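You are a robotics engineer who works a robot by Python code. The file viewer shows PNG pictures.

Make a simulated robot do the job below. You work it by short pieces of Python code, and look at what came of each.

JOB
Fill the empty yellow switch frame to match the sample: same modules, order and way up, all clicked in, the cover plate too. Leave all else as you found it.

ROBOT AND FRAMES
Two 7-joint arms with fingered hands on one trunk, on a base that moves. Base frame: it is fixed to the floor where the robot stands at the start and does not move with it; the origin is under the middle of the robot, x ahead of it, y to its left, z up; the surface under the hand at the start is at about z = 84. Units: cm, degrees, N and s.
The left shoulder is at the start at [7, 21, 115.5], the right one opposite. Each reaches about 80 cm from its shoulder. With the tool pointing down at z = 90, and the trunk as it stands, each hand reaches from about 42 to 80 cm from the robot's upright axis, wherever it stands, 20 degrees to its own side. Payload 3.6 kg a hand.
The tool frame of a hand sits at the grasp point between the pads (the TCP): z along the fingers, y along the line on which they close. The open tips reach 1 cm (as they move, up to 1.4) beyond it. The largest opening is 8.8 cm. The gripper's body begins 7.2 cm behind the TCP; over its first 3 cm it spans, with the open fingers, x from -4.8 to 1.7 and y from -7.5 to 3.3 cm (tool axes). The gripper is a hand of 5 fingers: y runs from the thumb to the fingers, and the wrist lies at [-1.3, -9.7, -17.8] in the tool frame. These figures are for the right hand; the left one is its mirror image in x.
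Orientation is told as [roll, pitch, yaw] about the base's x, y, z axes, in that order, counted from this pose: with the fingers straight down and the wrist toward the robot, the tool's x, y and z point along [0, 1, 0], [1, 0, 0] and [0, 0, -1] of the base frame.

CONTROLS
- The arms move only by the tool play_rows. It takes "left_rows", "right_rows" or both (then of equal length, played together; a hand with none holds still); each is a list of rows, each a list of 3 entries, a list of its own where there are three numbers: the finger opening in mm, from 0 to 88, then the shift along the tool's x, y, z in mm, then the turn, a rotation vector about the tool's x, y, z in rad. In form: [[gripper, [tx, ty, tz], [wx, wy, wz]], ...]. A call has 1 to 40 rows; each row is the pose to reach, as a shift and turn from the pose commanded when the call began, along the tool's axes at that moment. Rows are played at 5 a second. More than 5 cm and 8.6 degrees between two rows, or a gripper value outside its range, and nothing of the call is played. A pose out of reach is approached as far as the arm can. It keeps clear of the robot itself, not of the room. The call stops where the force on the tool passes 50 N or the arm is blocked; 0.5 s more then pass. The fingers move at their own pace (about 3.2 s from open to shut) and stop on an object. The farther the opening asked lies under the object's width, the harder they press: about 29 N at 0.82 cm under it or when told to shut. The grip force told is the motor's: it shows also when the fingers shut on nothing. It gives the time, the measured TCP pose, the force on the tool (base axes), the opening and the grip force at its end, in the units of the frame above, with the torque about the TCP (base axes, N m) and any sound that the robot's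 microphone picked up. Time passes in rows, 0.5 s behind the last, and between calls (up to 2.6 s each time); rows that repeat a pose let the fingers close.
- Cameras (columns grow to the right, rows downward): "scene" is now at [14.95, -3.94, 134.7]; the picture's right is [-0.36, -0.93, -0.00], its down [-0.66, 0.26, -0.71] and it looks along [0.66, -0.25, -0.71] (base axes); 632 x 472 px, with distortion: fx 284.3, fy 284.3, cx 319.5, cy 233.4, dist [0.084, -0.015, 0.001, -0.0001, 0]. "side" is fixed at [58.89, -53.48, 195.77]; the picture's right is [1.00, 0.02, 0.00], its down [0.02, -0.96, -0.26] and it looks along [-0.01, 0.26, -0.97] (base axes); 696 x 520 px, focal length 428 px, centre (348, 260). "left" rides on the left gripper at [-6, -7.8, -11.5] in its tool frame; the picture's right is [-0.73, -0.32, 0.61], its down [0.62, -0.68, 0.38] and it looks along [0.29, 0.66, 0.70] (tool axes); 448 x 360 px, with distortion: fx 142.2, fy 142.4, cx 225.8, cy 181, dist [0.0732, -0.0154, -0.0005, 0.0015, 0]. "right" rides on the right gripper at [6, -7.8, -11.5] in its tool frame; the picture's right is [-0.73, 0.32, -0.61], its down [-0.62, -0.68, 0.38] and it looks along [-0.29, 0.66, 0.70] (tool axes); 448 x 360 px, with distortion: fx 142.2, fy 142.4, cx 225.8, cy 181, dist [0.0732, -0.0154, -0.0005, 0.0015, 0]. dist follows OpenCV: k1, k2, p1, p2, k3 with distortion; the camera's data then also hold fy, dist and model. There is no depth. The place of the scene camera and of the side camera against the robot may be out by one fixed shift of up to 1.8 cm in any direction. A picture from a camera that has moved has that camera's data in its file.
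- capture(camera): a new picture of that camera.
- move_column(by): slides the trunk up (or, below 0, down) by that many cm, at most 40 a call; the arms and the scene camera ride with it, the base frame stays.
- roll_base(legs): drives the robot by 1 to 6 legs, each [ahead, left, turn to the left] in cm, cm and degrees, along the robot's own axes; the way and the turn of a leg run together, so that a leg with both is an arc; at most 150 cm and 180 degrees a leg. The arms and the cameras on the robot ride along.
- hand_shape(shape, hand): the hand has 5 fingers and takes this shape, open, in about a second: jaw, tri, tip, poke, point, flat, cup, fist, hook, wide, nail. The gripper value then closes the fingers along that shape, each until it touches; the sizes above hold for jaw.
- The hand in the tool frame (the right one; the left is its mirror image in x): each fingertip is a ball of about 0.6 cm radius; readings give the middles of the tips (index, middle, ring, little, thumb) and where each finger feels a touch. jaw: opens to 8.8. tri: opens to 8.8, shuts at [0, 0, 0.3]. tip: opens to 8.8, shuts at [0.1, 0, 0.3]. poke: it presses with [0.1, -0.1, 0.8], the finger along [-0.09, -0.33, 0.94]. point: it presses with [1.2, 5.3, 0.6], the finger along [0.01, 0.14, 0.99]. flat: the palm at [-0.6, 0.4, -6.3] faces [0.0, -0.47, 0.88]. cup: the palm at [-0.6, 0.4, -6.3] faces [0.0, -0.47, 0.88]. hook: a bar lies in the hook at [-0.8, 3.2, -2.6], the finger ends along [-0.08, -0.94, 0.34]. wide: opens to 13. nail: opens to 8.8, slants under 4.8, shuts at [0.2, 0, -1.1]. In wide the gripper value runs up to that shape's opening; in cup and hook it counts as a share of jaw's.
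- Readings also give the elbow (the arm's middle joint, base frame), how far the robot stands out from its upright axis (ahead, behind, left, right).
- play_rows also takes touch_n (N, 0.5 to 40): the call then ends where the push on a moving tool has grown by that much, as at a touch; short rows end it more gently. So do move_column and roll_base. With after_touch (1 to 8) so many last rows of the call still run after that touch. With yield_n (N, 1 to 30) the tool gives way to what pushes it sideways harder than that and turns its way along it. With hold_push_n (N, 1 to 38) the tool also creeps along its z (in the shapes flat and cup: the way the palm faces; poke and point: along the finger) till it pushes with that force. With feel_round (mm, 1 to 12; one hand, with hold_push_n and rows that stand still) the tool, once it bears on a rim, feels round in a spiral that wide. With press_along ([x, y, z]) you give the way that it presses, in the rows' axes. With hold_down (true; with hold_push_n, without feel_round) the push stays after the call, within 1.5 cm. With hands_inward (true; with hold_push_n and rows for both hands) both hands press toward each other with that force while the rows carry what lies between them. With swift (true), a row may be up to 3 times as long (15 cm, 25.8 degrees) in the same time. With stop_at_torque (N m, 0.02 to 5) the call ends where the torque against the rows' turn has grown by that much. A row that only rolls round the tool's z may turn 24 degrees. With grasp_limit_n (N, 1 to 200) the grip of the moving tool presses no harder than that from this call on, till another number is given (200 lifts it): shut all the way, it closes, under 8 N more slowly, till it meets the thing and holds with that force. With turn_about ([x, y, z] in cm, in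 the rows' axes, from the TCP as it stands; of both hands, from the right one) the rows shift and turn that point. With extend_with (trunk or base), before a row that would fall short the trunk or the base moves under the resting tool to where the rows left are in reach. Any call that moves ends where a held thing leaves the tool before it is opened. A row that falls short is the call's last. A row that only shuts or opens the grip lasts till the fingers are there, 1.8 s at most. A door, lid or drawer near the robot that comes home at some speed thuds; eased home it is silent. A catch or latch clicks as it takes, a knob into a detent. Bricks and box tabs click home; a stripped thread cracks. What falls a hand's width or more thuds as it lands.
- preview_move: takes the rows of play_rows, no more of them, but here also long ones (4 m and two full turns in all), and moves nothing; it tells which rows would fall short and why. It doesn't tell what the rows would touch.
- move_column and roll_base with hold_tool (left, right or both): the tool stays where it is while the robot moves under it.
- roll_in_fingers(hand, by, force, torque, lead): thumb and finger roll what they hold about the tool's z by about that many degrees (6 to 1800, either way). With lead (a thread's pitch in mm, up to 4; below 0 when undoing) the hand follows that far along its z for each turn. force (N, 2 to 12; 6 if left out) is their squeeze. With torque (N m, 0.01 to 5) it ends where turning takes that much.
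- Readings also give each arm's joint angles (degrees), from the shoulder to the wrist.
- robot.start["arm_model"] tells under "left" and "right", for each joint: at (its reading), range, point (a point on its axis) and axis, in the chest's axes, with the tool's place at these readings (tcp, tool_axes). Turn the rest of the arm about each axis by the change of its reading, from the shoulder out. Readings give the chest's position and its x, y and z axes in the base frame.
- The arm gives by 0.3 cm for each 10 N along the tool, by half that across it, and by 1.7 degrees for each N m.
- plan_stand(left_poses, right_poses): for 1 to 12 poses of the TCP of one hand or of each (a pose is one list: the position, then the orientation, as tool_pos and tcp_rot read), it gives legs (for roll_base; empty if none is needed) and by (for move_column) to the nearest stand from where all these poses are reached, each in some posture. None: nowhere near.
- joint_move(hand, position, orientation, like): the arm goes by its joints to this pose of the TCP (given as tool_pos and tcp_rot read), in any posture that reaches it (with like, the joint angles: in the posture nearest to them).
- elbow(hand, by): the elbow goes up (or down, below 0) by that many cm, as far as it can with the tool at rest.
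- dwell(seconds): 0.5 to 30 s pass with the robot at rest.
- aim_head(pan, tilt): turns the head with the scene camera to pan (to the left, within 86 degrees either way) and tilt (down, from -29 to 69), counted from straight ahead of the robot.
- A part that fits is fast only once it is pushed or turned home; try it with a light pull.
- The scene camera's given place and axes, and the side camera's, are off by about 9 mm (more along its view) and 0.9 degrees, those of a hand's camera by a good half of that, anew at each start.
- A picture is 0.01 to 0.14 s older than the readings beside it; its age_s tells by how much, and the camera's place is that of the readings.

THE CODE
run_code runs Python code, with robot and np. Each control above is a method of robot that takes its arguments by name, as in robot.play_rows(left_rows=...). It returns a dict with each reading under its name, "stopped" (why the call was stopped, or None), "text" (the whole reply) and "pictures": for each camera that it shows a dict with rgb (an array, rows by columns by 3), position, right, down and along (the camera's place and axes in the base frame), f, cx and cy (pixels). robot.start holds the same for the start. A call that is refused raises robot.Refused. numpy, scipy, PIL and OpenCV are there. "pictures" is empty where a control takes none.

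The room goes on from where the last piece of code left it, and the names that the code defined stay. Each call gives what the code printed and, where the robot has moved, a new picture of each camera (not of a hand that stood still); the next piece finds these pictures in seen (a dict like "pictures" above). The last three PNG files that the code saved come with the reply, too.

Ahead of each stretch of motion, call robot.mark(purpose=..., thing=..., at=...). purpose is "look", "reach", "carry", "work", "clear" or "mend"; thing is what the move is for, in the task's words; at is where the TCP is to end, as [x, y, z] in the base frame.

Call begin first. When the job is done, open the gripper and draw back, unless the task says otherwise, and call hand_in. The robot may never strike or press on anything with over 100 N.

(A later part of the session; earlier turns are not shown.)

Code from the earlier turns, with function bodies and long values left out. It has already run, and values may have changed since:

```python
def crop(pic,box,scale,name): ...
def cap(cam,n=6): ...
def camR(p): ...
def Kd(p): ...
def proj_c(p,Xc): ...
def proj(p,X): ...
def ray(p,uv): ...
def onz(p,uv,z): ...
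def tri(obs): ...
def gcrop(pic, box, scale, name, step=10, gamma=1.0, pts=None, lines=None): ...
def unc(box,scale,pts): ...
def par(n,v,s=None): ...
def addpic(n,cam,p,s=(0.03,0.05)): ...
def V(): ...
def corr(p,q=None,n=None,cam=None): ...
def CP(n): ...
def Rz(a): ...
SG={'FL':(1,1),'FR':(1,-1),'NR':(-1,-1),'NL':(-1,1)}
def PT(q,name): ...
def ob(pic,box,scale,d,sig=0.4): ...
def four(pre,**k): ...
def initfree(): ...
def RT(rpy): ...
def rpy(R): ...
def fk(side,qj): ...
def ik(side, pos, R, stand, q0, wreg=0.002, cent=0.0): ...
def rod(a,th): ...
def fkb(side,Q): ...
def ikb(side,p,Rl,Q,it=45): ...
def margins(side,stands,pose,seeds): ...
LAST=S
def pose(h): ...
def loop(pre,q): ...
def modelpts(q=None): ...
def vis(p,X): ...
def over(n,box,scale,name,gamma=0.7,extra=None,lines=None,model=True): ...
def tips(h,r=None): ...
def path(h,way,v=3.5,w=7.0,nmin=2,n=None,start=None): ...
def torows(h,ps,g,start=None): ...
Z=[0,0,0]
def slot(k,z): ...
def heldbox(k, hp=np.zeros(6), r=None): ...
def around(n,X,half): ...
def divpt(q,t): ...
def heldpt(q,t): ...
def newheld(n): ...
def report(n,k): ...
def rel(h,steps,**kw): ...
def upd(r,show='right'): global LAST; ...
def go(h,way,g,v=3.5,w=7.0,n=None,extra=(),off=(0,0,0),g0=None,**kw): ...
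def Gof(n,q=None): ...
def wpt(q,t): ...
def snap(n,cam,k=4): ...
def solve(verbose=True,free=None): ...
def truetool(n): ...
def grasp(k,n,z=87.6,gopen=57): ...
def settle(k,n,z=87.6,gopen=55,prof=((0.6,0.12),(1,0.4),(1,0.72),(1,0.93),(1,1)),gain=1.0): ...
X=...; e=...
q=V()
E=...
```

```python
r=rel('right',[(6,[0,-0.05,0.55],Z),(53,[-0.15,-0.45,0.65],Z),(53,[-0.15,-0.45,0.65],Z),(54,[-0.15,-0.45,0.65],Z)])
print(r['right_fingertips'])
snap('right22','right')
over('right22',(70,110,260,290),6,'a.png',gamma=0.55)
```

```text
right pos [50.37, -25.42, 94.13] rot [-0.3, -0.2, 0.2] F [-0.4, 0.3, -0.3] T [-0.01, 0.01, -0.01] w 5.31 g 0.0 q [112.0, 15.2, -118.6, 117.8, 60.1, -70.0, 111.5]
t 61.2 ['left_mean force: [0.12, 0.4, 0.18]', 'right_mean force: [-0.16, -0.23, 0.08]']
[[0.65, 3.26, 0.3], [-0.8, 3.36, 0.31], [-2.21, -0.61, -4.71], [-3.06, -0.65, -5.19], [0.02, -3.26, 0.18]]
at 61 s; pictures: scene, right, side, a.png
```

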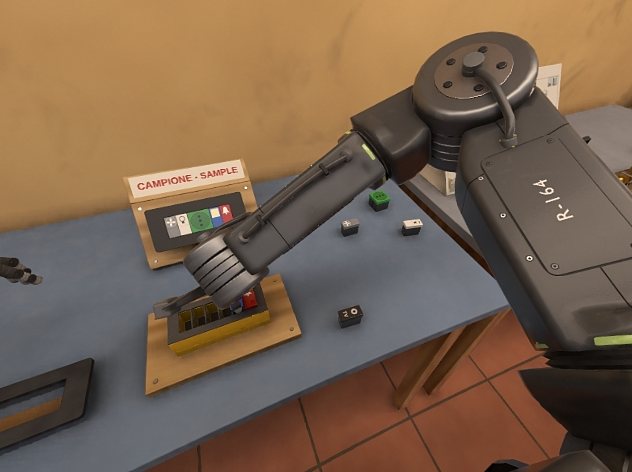

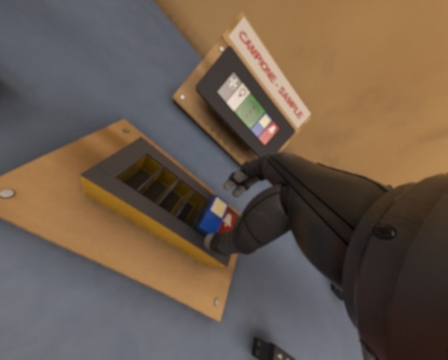

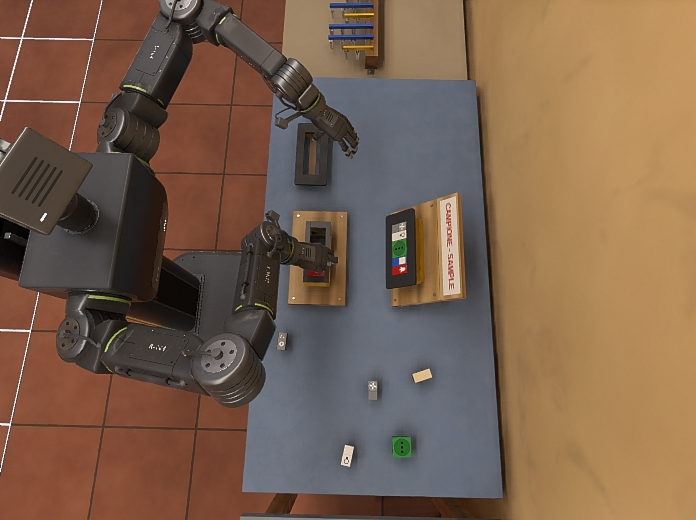

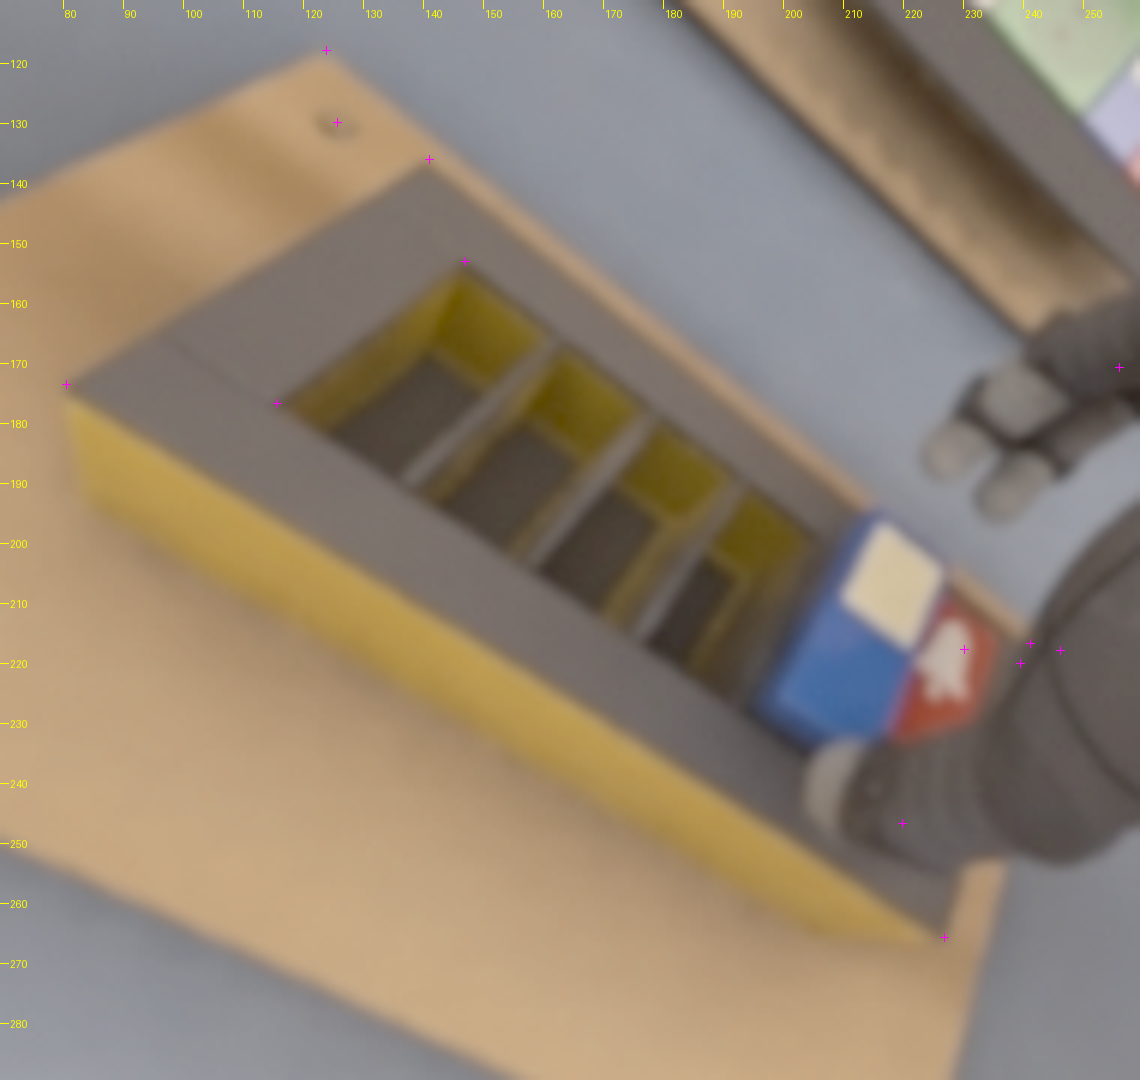

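```python
par('h_blue22',np.r_[slot('blue',88.65),0,0,-0.2],[0.1,0.1,0.1,2,2,2])
ob('right22',(70,110),6,{**four('fin',FL=(463,259),NL=(277,406)),**four('fout',FL=(426,159),NL=(62,389),NR=(946,940)),'board:FL':(324,52),'screw:FL':(335,124),'div:1:F':(560,334),'div:1:N':(402,484),'div:2:F':(655,410),'div:2:N':(525,567),'div:3:N':(636,640),'h:blue22:top:NL':(778,706),'h:blue22:mid:NL':(755,710),'h:blue22:top:FL':(877,507),'h:blue22:top:FR':(956,570)},0.6)
solve(False); report('blue22','blue'); p,R=truetool('right22'); print(p,rpy(R))
d=slot('blue',92.3)-p; print(d)
r=rel('right',[(54,d*[1,1,0.3],Z),(54,d*[1,1,0.7],Z),(54,d,Z),(0,d,Z)],grasp_limit_n=14); print(r['right_fingertips'])
r=rel('right',[(0,[0,0.08,0.03],Z),(0,[0,0.16,0.03],Z),(0,[0,0.16,0.03],Z),(0,[0,0.16,0.03],Z)])
snap('left23','left')
over('left23',(358,10,448,100),12,'c.png',model=False,gamma=0.55)
```

```text
bottom - slot [-0.01  0.   -1.75] top - slot [-0.08  0.01  1.89] rot [-0.06 -1.02  0.12] top-tcp [-0.   -0.01 -1.83]
[ 50.40017231 -25.42313322  94.08025585] [-0.2219011  -0.2266503   0.10670918]
[ 0.04522478 -0.01132372 -1.78025585]
right pos [50.46, -25.33, 92.04] rot [-0.4, -0.1, 0.1] F [0.4, 0.1, -0.6] T [-0.02, 0.0, -0.02] w 3.75 g 13.6 q [109.5, 14.6, -119.9, 117.2, 57.1, -69.9, 113.1]
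t 63.8 ['right_touch: [[0.69, 1.99, 0.32], [-0.83, 2.03, 0.23], -, -, [0.07, -2.41, 0.22]]']
[[0.66, 2.48, 0.27], [-0.84, 2.39, 0.28], [-1.93, -0.57, -5.13], [-3.07, -0.73, -5.63], [-0.01, -2.75, 0.17]]
right pos [50.48, -25.35, 92.12] rot [-0.4, -0.1, 0.0] F [-1.8, -4.2, -0.5] T [-0.05, 0.04, -0.06] w 3.74 g 13.5 q [109.9, 13.8, -120.4, 116.8, 57.5, -69.3, 113.6]
t 64.7 ['left_mean force: [0.19, -0.09, 0.01]', 'right_mean force: [-0.25, -4.16, 0.47]', 'right_touch: [[0.71, 2.04, 0.16], [-0.72, 1.98, 0.38], -, -, [-0.11, -2.42, 0.3]]']
at 65 s; pictures: scene, right, side, c.png
```

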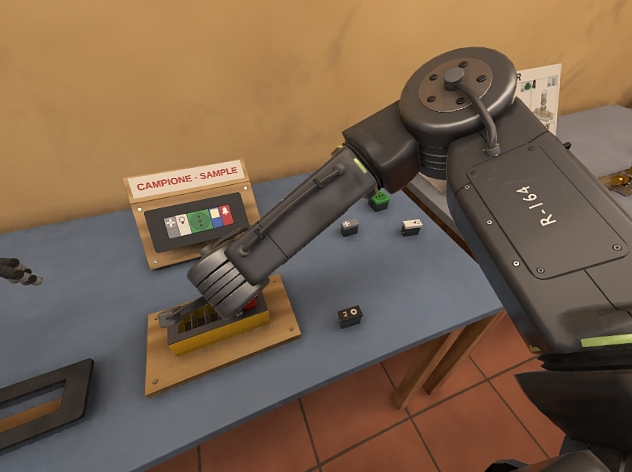

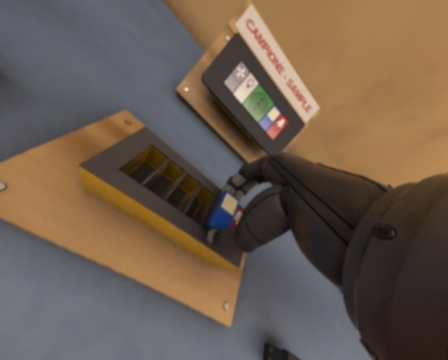

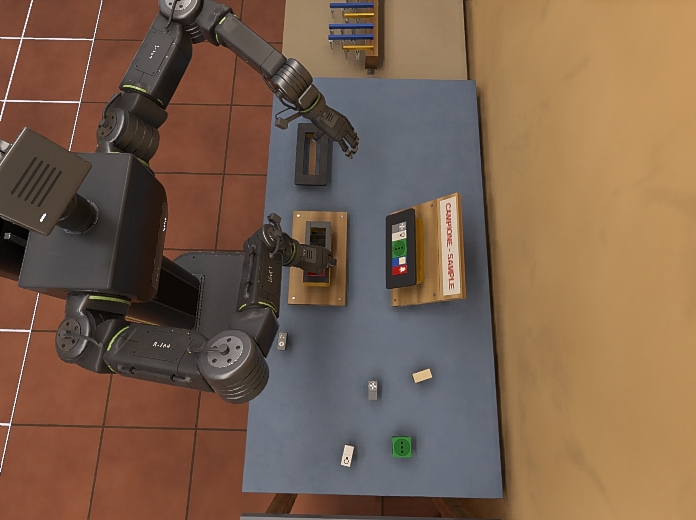

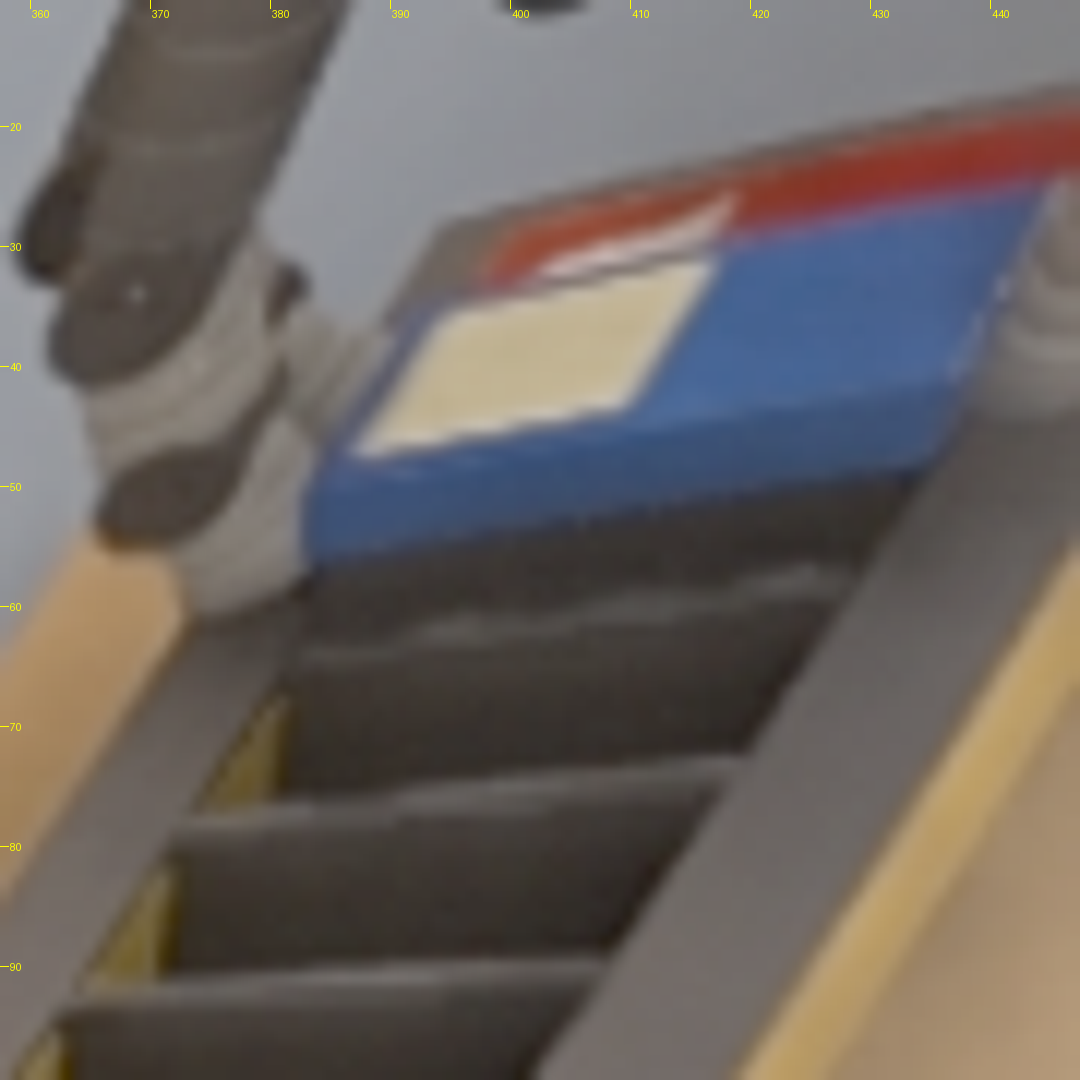

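```python
D=[0,-0.05,-0.4]
r=rel('right',[(0,[0,-0.03,-0.15],Z),(0,[0,-0.05,-0.3],Z),(0,D,Z),(0,D,Z)],grasp_limit_n=18)
snap('left24','left')
over('left24',(358,10,448,100),12,'c.png',model=False,gamma=0.55)
```

```text
right pos [50.45, -25.33, 91.98] rot [-0.4, -0.4, 0.0] F [0.1, -2.6, 7.5] T [-0.01, 0.01, -0.08] w 3.57 g 18.0 q [109.7, 13.9, -120.5, 116.8, 57.0, -69.4, 113.7]
t 65.6 ['right_touch: [[0.72, 2.01, 0.29], [-0.89, 2.03, 0.26], -, -, [-0.07, -2.26, 0.19]]']
at 66 s; pictures: scene, side, c.png
```

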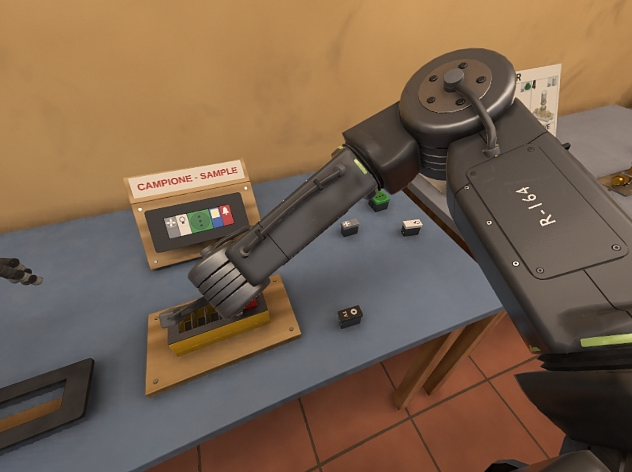

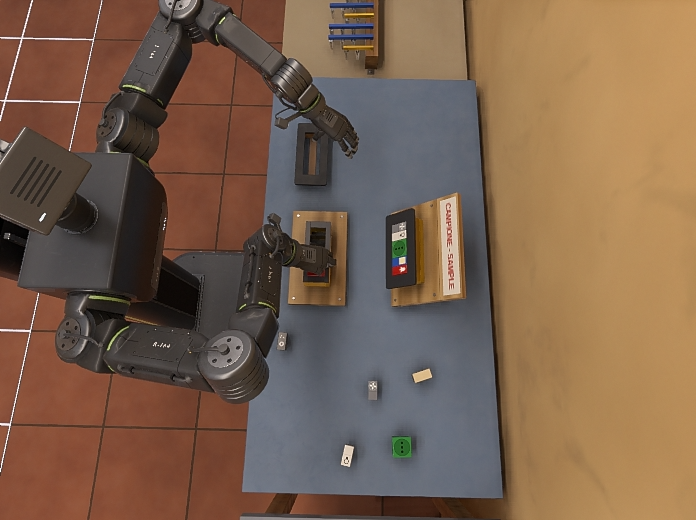

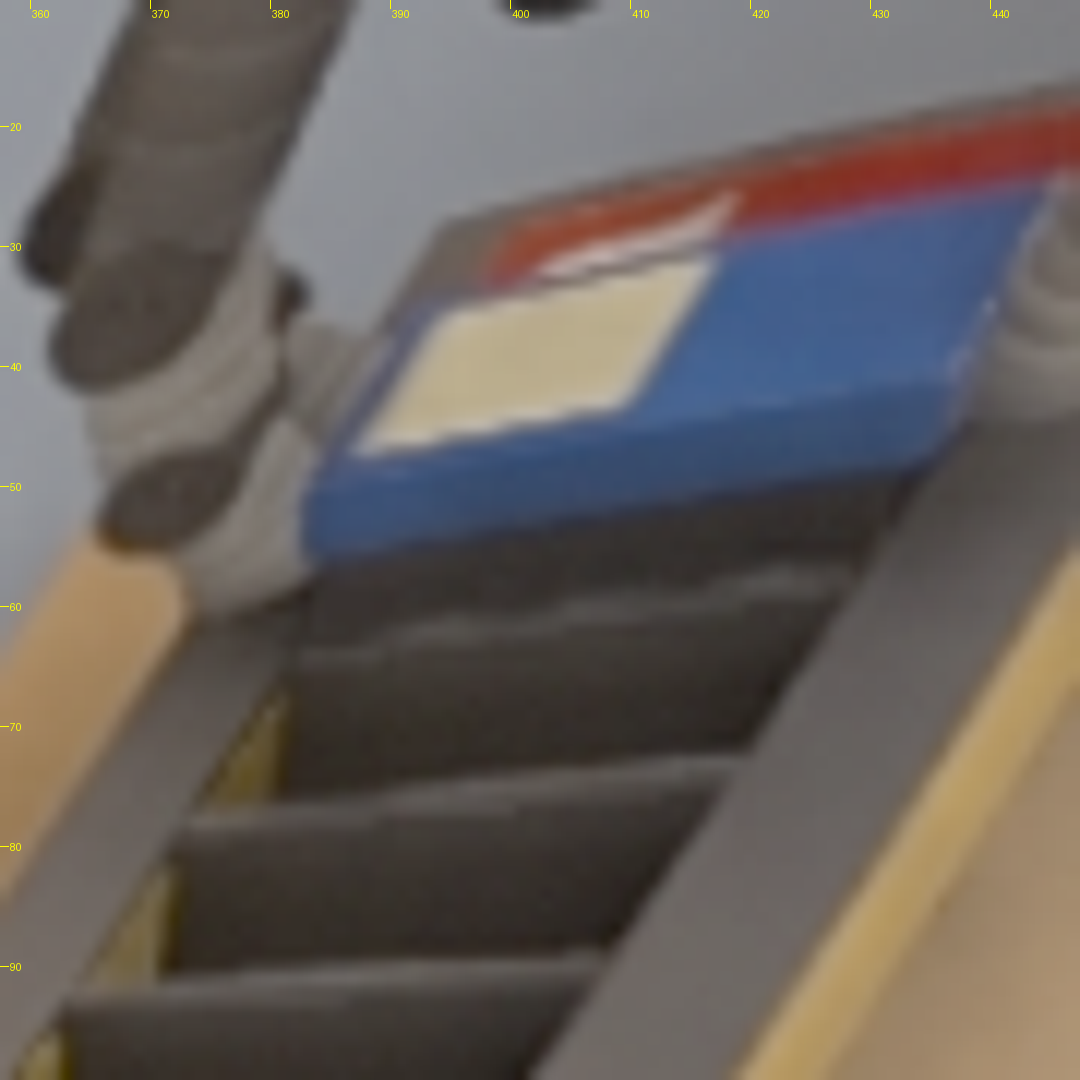

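```python
robot.mark(purpose='work',thing='blue lamp module',at=slot('blue',91.7).tolist())
D=[0,-0.06,-0.55]
r=rel('right',[(0,[0,-0.03,-0.2],Z),(0,[0,-0.06,-0.4],Z),(0,D,Z),(0,D,Z),(0,D,Z)])
snap('left25','left')
over('left25',(358,10,448,100),12,'c.png',model=False,gamma=0.55)
```

```text
right pos [50.3, -25.25, 91.64] rot [-0.1, 0.0, 0.1] F [-1.4, -1.9, 11.2] T [0.0, 0.14, -0.01] w 3.52 g 18.2 q [109.0, 13.9, -120.7, 116.6, 56.5, -69.2, 113.8]
t 66.7 ['left_mean force: [-0.26, 0.18, -0.23]', 'right_mean force: [-1.44, -1.98, 10.96]', 'right_touch: [[0.71, 1.94, 0.23], [-0.83, 2.03, 0.24], -, -, [0.0, -2.45, 0.22]]']
at 67 s; pictures: scene, right, side, c.png
```

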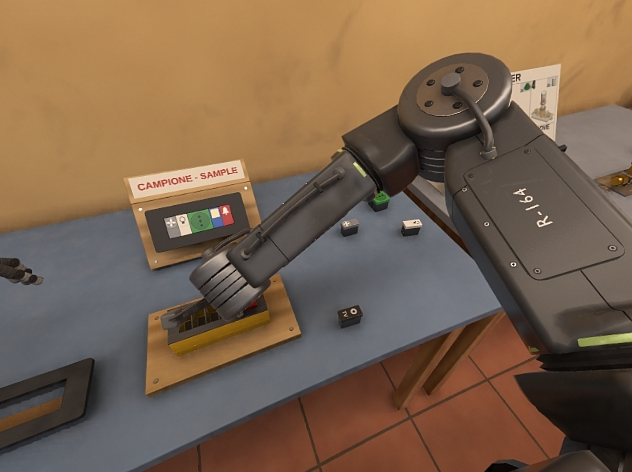

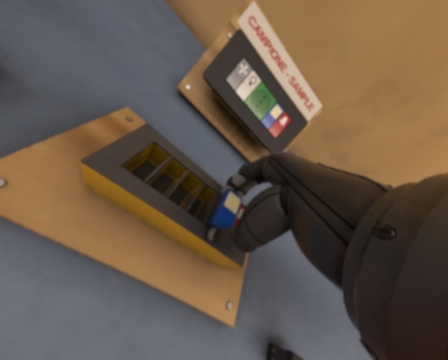

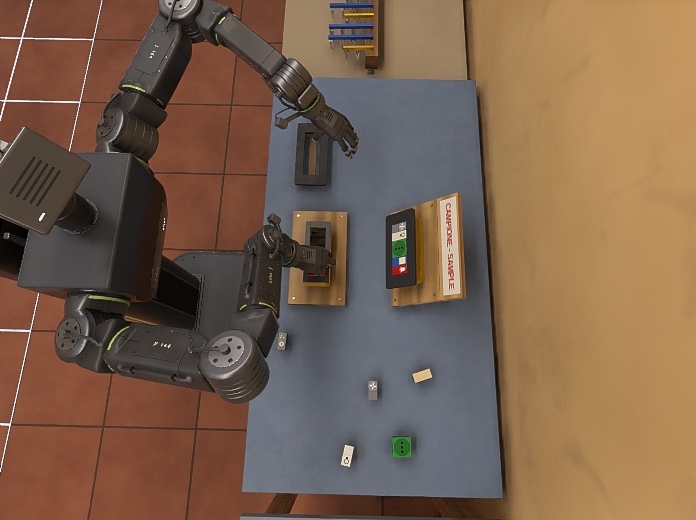

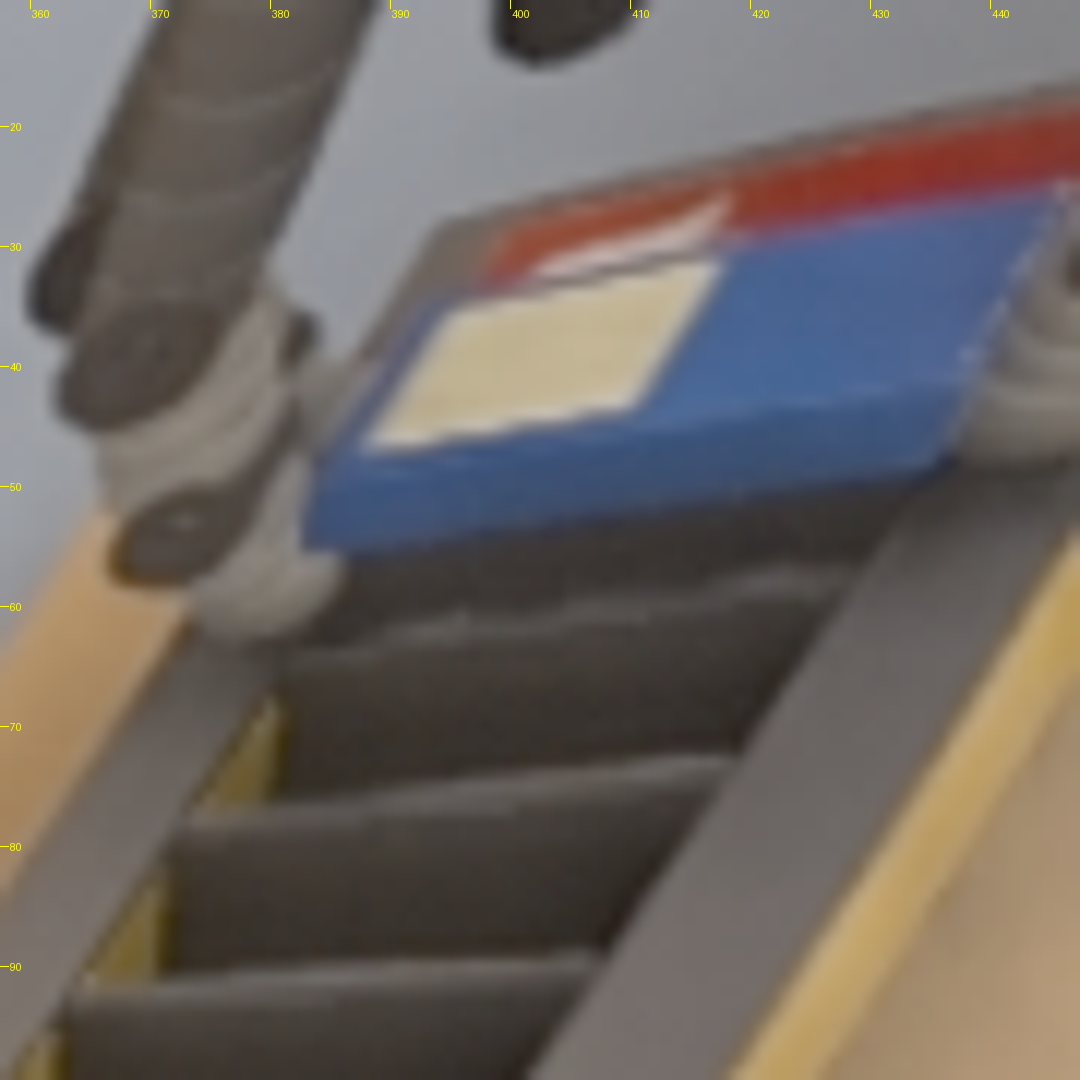

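```python
r=rel('right',[(54,[0,-0.03,0.5],Z),(54,[0,-0.05,0.6],Z),(54,[0,-0.05,0.6],Z),(54,[0,-0.08,1.7],Z),(54,[0.05,-0.1,2.75],Z),(50,[0.05,-0.1,2.8],Z),(6,[0.05,-0.1,2.8],Z)])
r=rel('right',[(6,[0,0,-z],Z) for z in [0.25,0.5,0.75,1.0,1.25,1.5,1.75,2.0,2.15,2.3]],touch_n=24)
snap('left26','left')
over('left26',(358,10,448,100),12,'c.png',model=False,gamma=0.55)
```

```text
right pos [50.5, -25.35, 94.15] rot [-0.2, -0.1, 0.2] F [0.1, 0.5, -0.4] T [-0.02, -0.01, 0.0] w 0.53 g 0.0 q [111.6, 15.3, -118.4, 117.7, 59.9, -70.2, 111.4]
t 70.2 []
right pos [50.55, -25.39, 92.58] rot [-0.2, -0.4, 0.1] F [0.6, -0.8, 20.2] T [0.02, 0.12, 0.0] w 0.76 g 6.4 q [110.1, 14.4, -120.1, 116.8, 57.5, -69.2, 112.9]
t 72.8 ['right_touch: [[0.44, 1.11, 1.0], [-1.0, 0.66, 1.12], -, -, [0.14, -1.09, 0.98]]', 'heard: snap']
at 73 s; pictures: scene, right, side, c.png
```

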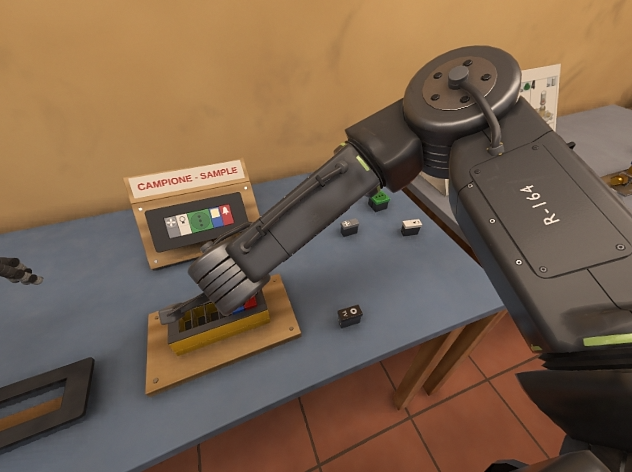

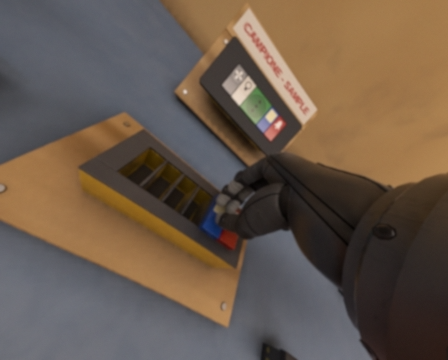

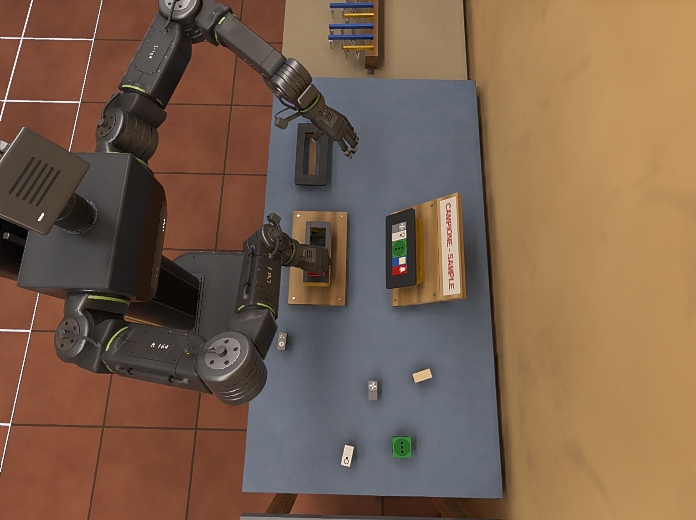

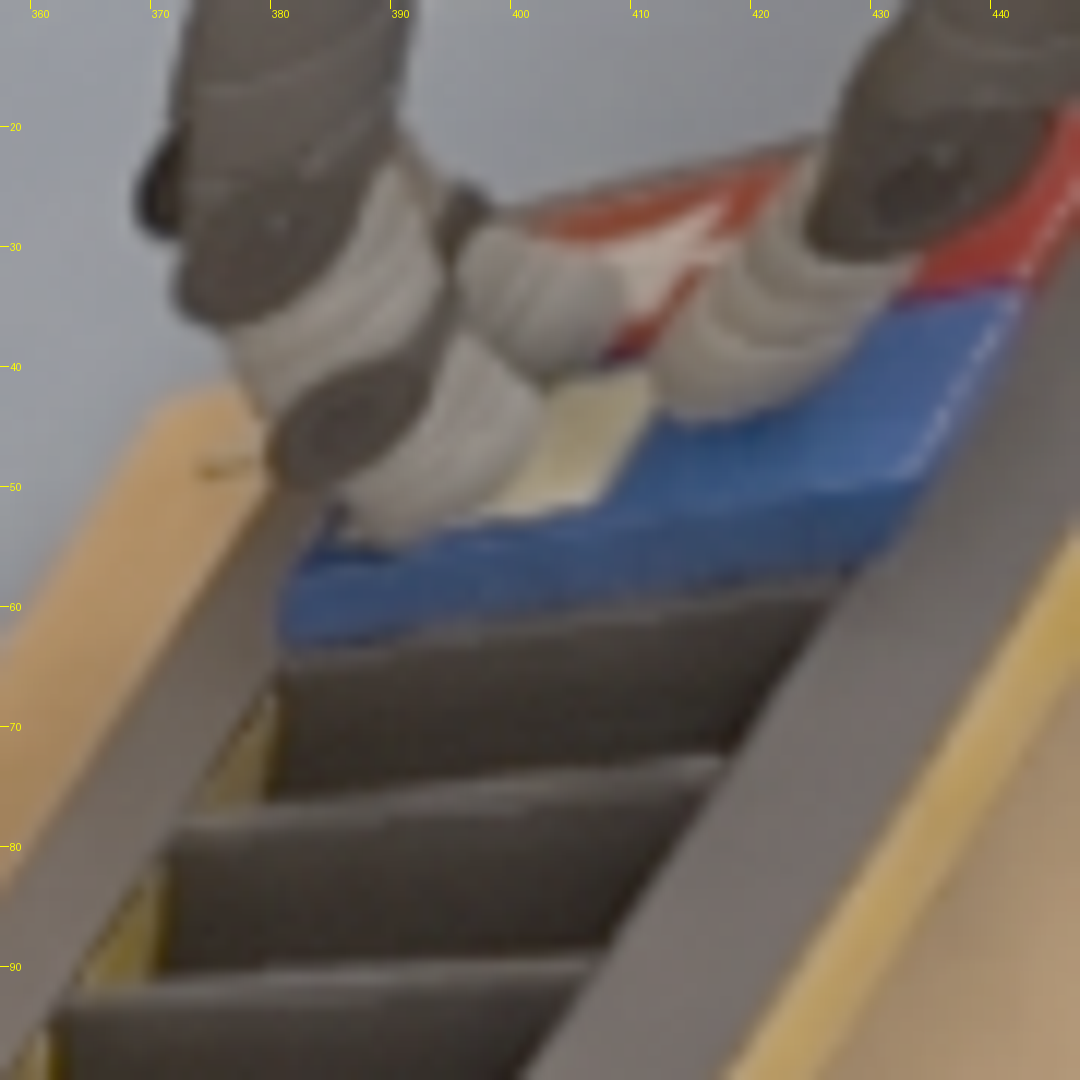

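```python
def simpath(side,stands,ps,Q0,it=12):
    stands=np.array(stands,float); Rc=np.array([Rz(h) for h in stands[:,2]]); Q=np.array(Q0,float)
    if Q.ndim==1: Q=np.tile(Q,(len(stands),1))
    worst=np.full(len(stands),99.); hist=[]
    for p_,R_ in ps:
        p=np.einsum('nji,nj->ni',Rc,p_-stands[:,[0,1,3]]); Rl=Rc.transpose(0,2,1)@R_
        Q,e,m=ikb(side,p,Rl,Q,it=it); m=np.where(e>0.15,-e,m); worst=np.minimum(worst,m); hist.append(Q.copy())
    return worst,Q,np.array(hist)
q=V()
stands=np.array([(x,y,h,z) for x in (10,13,16,19) for y in (-30,-34,-38,-42) for h in (10,20,30,40) for z in (110,115.5,122,129,136)],float)
Q0=np.array(LAST['right_joint angles']); RES={}
for k in ['green','white','grey']:
    m=q['m_'+k]; st=(slot(k,92.4),RT([0,0,0]))
    _,Q1,_=simpath('right',stands,[st]*3,Q0,it=20)
    ps=path('right',[(slot(k,96),[0,0,0]),([m[0],m[1],93],[0,0,m[2]]),([m[0],m[1],87.6],[0,0,m[2]])],start=st)
    RES[k]=simpath('right',stands,ps,Q1)
A=np.array([RES[k][0] for k in RES]).T
for sub in [[0],[1],[2],[0,1,2]]:
    print(sub)
    for i in np.argsort(-A[:,sub].min(1))[:6]: print('  ',stands[i],np.round(A[i]),np.round(RES['white'][1][i]))
```

```text
[0]
   [ 10. -42.  10. 122.] [ 8. -2.  2.] [ 105.   44. -145.  100.   83.  -80.  166.]
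   [ 13.  -42.   10.  115.5] [ 7. -9.  1.] [ 120.   48. -147.  113.   87.  -81.  167.]
   [ 13.  -42.   20.  115.5] [  7. -27.   8.] [ 131.   71. -147.  122.   79.  -81.  167.]
   [ 16. -42.  10. 110.] [  7. -15.   1.] [ 135.   51. -147.  123.   92.  -81.  167.]
   [ 10.  -42.   20.  115.5] [  7. -22.  10.] [ 127.   66. -147.  114.   81.  -81.  164.]
   [ 10.  -42.   30.  115.5] [  5. -36.  10.] [ 15.  96. -37. 120.  72. -81. 161.]
[1]
   [ 10. -38.  10. 136.] [-5.  3. -4.] [  76.   43. -133.   77.   72.  -71.  162.]
   [ 10. -34.  10. 136.] [-10.   3.  -4.] [  75.   48. -131.   76.   70.  -70.  157.]
   [ 10. -30.  10. 136.] [-8.  3. -3.] [  73.   52. -129.   73.   68.  -68.  152.]
   [ 10. -42.  10. 136.] [-5.  1. -7.] [  77.   38. -134.   78.   75.  -72.  165.]
   [ 10. -42.  10. 129.] [-16.   1. -12.] [  91.   42. -140.   91.   78.  -77.  167.]
   [ 10. -38.  10. 129.] [-17.   1. -14.] [  91.   48. -139.   90.   75.  -76.  162.]
[2]
   [ 10.  -30.   10.  115.5] [ -7. -14.  14.] [ 121.   65. -147.  101.   75.  -81.  146.]
   [ 10. -38.  20. 110.] [ -1. -37.  14.] [ 151.   82. -147.  120.   77.  -81.  151.]
   [ 10.  -38.   20.  115.5] [  2. -27.  14.] [ 131.   76. -147.  114.   74.  -81.  157.]
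   [ 10. -34.  10. 110.] [ -6. -19.  13.] [ 133.   59. -147.  107.   84.  -81.  149.]
   [ 10.  -34.   10.  115.5] [ -4. -12.  12.] [ 120.   59. -147.  103.   79.  -81.  152.]
   [ 13. -34.  10. 110.] [ -2. -25.  12.] [ 139.   65. -147.  115.   82.  -81.  151.]
[0, 1, 2]
   [ 10. -42.  10. 122.] [ 8. -2.  2.] [ 105.   44. -145.  100.   83.  -80.  166.]
   [ 13. -38.  10. 136.] [-2. -1. -4.] [  76.   46. -133.   85.   68.  -73.  167.]
   [ 10. -38.  10. 122.] [ 2. -4.  7.] [ 105.   51. -145.   99.   79.  -81.  161.]
   [ 13. -42.  10. 122.] [ 2. -4.  0.] [ 106.   47. -146.  107.   81.  -81.  170.]
   [ 16. -38.  10. 136.] [-2. -4. -2.] [  75.   50. -132.   92.   64.  -74.  171.]
   [ 10. -34.  20. 129.] [-4. -4. -1.] [  90.   70. -138.   95.   66.  -76.  159.]
at 73 s; pictures: none, as the robot has not moved
```

```python
stands=np.array([(x,y,h,z) for x in (6,8,10,12,14) for y in (-39,-42,-45,-48) for h in (10,15,20,25) for z in (115.5,120)],float)
RES={}
for k,dy in [('green',0),('white',90),('grey',0)]:
    m=q['m_'+k]; st=(slot(k,92.4),RT([0,0,0]))
    _,Q1,_=simpath('right',stands,[st]*3,Q0,it=20)
    ps=path('right',[(slot(k,96),[0,0,0]),([m[0],m[1],92],[0,0,m[2]+dy]),([m[0],m[1],87.6],[0,0,m[2]+dy]),([m[0],m[1],92],[0,0,m[2]+dy]),(slot(k,96),[0,0,dy]),(slot(k,92),[0,0,dy])],start=st)
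    RES[k]=simpath('right',stands,ps,Q1,it=18)
RES['cover']=[np.min([margins('left',stands,p,[np.array(LAST['left_joint angles'])])[0] for p in [[47.7,7.7,86,0,0,0],[47.7,7.7,94,0,0,0],[50.6,-22.3,90,0,0,0],[50.6,-22.3,94,0,0,0]]],0)]
A=np.array([RES[k][0] for k in RES]).T
for i in np.argsort(-A[:,:3].min(1))[:12]: print('  ',stands[i],np.round(A[i]),np.round(RES['green'][2][len(RES['green'][2])//2,i]))
```

```text
[  6. -45.  20. 120.] [ 8.  7.  8. -2.] [  84.   57. -110.   44.  145.  -72.  -99.]
   [  8. -42.  15. 120.] [7. 8. 7. 9.] [  85.   53. -112.   43.  146.  -73. -101.]
   [ 10. -42.  15. 120.] [11.  5.  5.  8.] [  87.   59. -112.   54.  144.  -69.  -98.]
   [  6.  -45.   20.  115.5] [ 6.  5.  9. -2.] [  94.   59. -117.   49.  146.  -73.  -95.]
   [  8. -45.  20. 120.] [12.  5.  7. -1.] [  86.   62. -110.   55.  142.  -68.  -95.]
   [  8.  -42.   15.  115.5] [5. 7. 7. 6.] [  94.   55. -118.   48.  148.  -75.  -97.]
   [  8. -42.  20. 120.] [ 8.  5. 10.  9.] [  85.   63. -111.   50.  145.  -71. -100.]
   [  6.  -48.   20.  115.5] [10.  6.  5. -7.] [  94.   58. -115.   53.  144.  -70.  -91.]
   [ 10. -39.  10. 120.] [ 5.  8.  5. 11.] [  85.   49. -114.   41.  148.  -75. -104.]
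   [  6. -48.  20. 120.] [11.  7.  4. -8.] [  84.   56. -109.   49.  143.  -69.  -94.]
   [  6. -48.  25. 120.] [ 13.   4.   9. -10.] [  84.   65. -108.   55.  142.  -67.  -93.]
   [  8. -39.  20. 120.] [ 4.  5. 14. 19.] [  84.   62. -113.   43.  147.  -76. -105.]
at 73 s; pictures: none, as the robot has not moved
```

```python
print(tri([(CP('scene0'),np.array([505,66.5])),(CP('scene1'),np.array([443,84.]))]))
print(tri([(CP('scene0'),np.array([504,169.])),(CP('scene1'),np.array([445.5,194.5]))]))
m=V()['m_green']; B1=np.array([9.5,-42,17.]); B0=np.array(LAST['robot x, y, heading']); print(B0)
tgw=np.array([m[0],m[1],94.0]); relp=Rz(-B1[2])@(tgw-[B1[0],B1[1],0]); tg=Rz(B0[2])@relp+[B0[0],B0[1],0]; yw=m[2]-B1[2]+B0[2]; print(tg,yw)
p0,R0=pose('right'); st=(p0+[0,0,-0.75],R0)
WAY=[(p0+[0.1,-0.6,2.5],[0,0,1]),([53,-44,96.5],[0,0,30]),(tg,[0,0,yw])]
ps=path('right',WAY,start=st); print(len(ps),robot.preview_move(right_rows=torows('right',ps,57,start=st))['text'])
```

```text
(array([ 86.79356781, -94.1338238 , 108.70021796]), [array([-0. ,  0.2]), array([-0. , -0.2])])
(array([ 68.15720164, -89.75402441,  84.61211489]), [array([0., 0.]), array([-0., -0.])])
[  4.03 -26.12  -0.2 ]
[ 55.71498599 -70.24935234  94.        ] 73.98704944761471
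17 every row is in reach
right fingertips at the last pose, as now bent (base frame): [[55.2, -69.2, 93.7], [56.6, -69.7, 93.7], [57.5, -71.4, 98.7], [58.4, -71.8, 99.2], [55.5, -71.2, 93.8]]
at 73 s; pictures: scene, side
```

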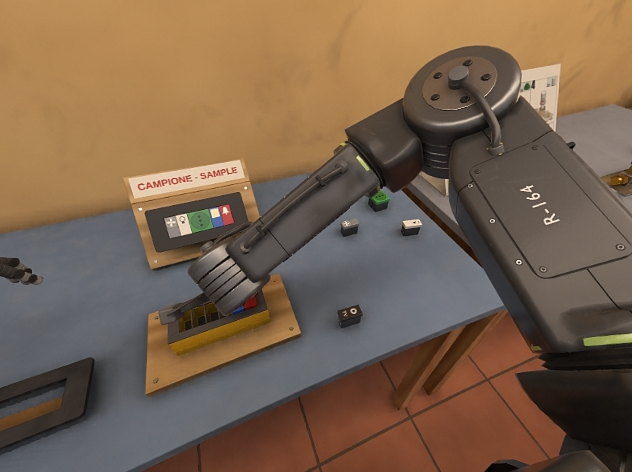

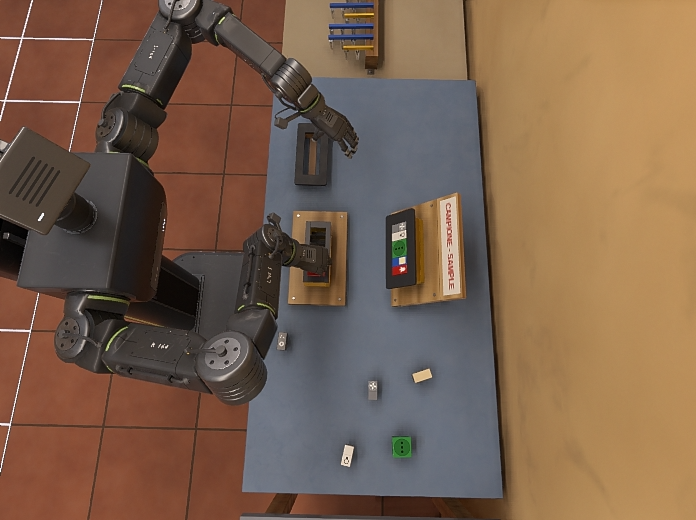

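```python
robot.mark(purpose='reach',thing='green socket module',at=[float(m[0]),float(m[1]),87.6])
r=go('right',WAY,58,off=(0,0,-0.75),g0=(6,1)); print(r['right_elbow'])
dth=B1[2]-B0[2]; v=Rz(-B0[2]-dth/2)@np.r_[B1[:2]-B0[:2],0]/0.996; print(v,dth)
r=upd(robot.roll_base(legs=[[float(v[0]),float(v[1]),float(dth)]]),['left','right']); print(r['robot x, y, heading'],r['right_elbow'])
```

```text
right pos [55.51, -70.28, 93.8] rot [0.2, -0.2, 73.8] F [-0.1, 0.3, -0.4] T [-0.01, -0.01, 0.05] w 6.12 g 0.1 q [97.6, 66.8, -110.3, 62.2, 136.9, -75.6, -88.1]
t 77.3 []
[25.59, -73.76, 116.37]
[  3.10393692 -16.57501889   0.        ] 17.2
left pos [48.9, -0.33, 101.0] rot [0.1, 0.1, -6.5] F [-0.7, 0.3, 0.5] T [0.0, 0.03, 0.0] w 8.77 g 0.0 q [115.5, 74.1, -113.0, 116.1, -95.5, 53.3, -159.4]
right pos [72.14, -68.64, 93.83] rot [0.2, -0.3, 91.4] F [-0.4, -1.2, -0.5] T [0.02, -0.01, -0.01] w 6.12 g 0.0 q [97.6, 66.8, -110.3, 62.3, 136.8, -75.6, -88.0]
t 79.2 []
[9.67, -41.98, 17.7] [44.54, -81.25, 116.5]
at 79 s; pictures: scene, right, left, side
```

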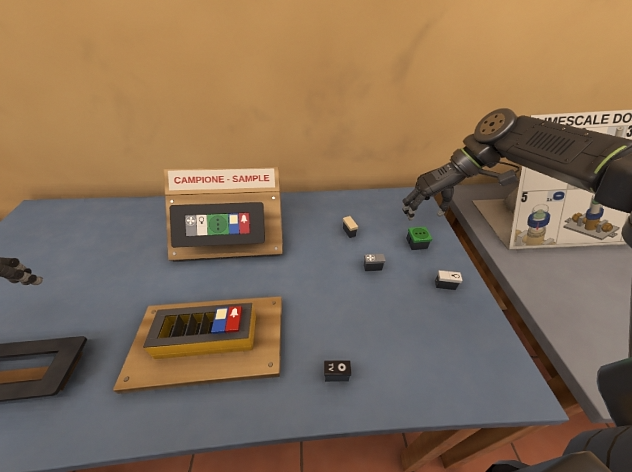

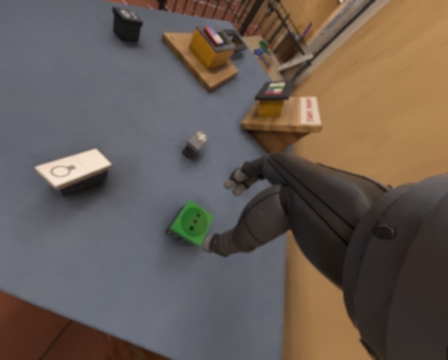

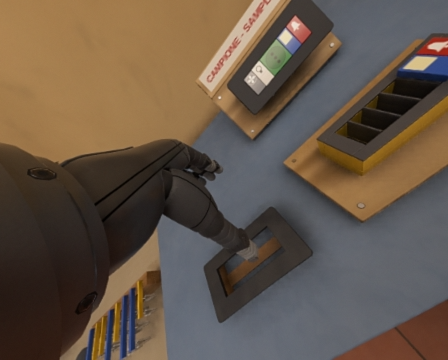

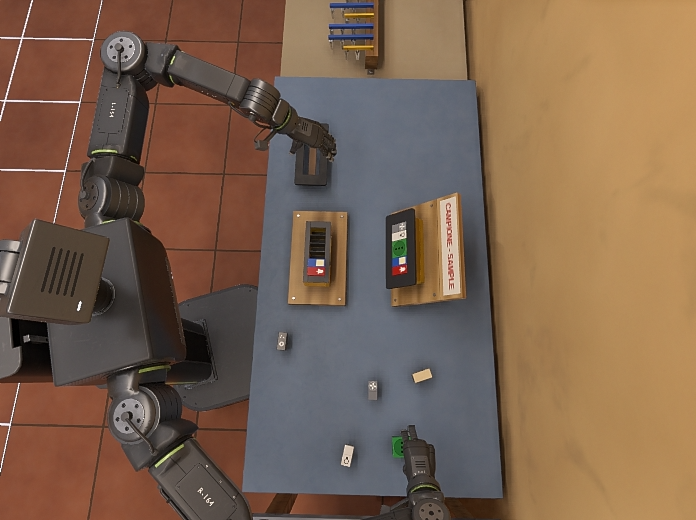

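```python
snap('right27','right'); snap('left27','left'); snap('scene27','scene')
over('right27',(150,120,240,260),9,'a.png',gamma=0.6)
over('right27',(25,135,125,205),9,'b.png',gamma=0.6)
over('left27',(275,20,448,230),6,'c.png',gamma=0.6)
```

```text
at 79 s; pictures: a.png, b.png, c.png
```

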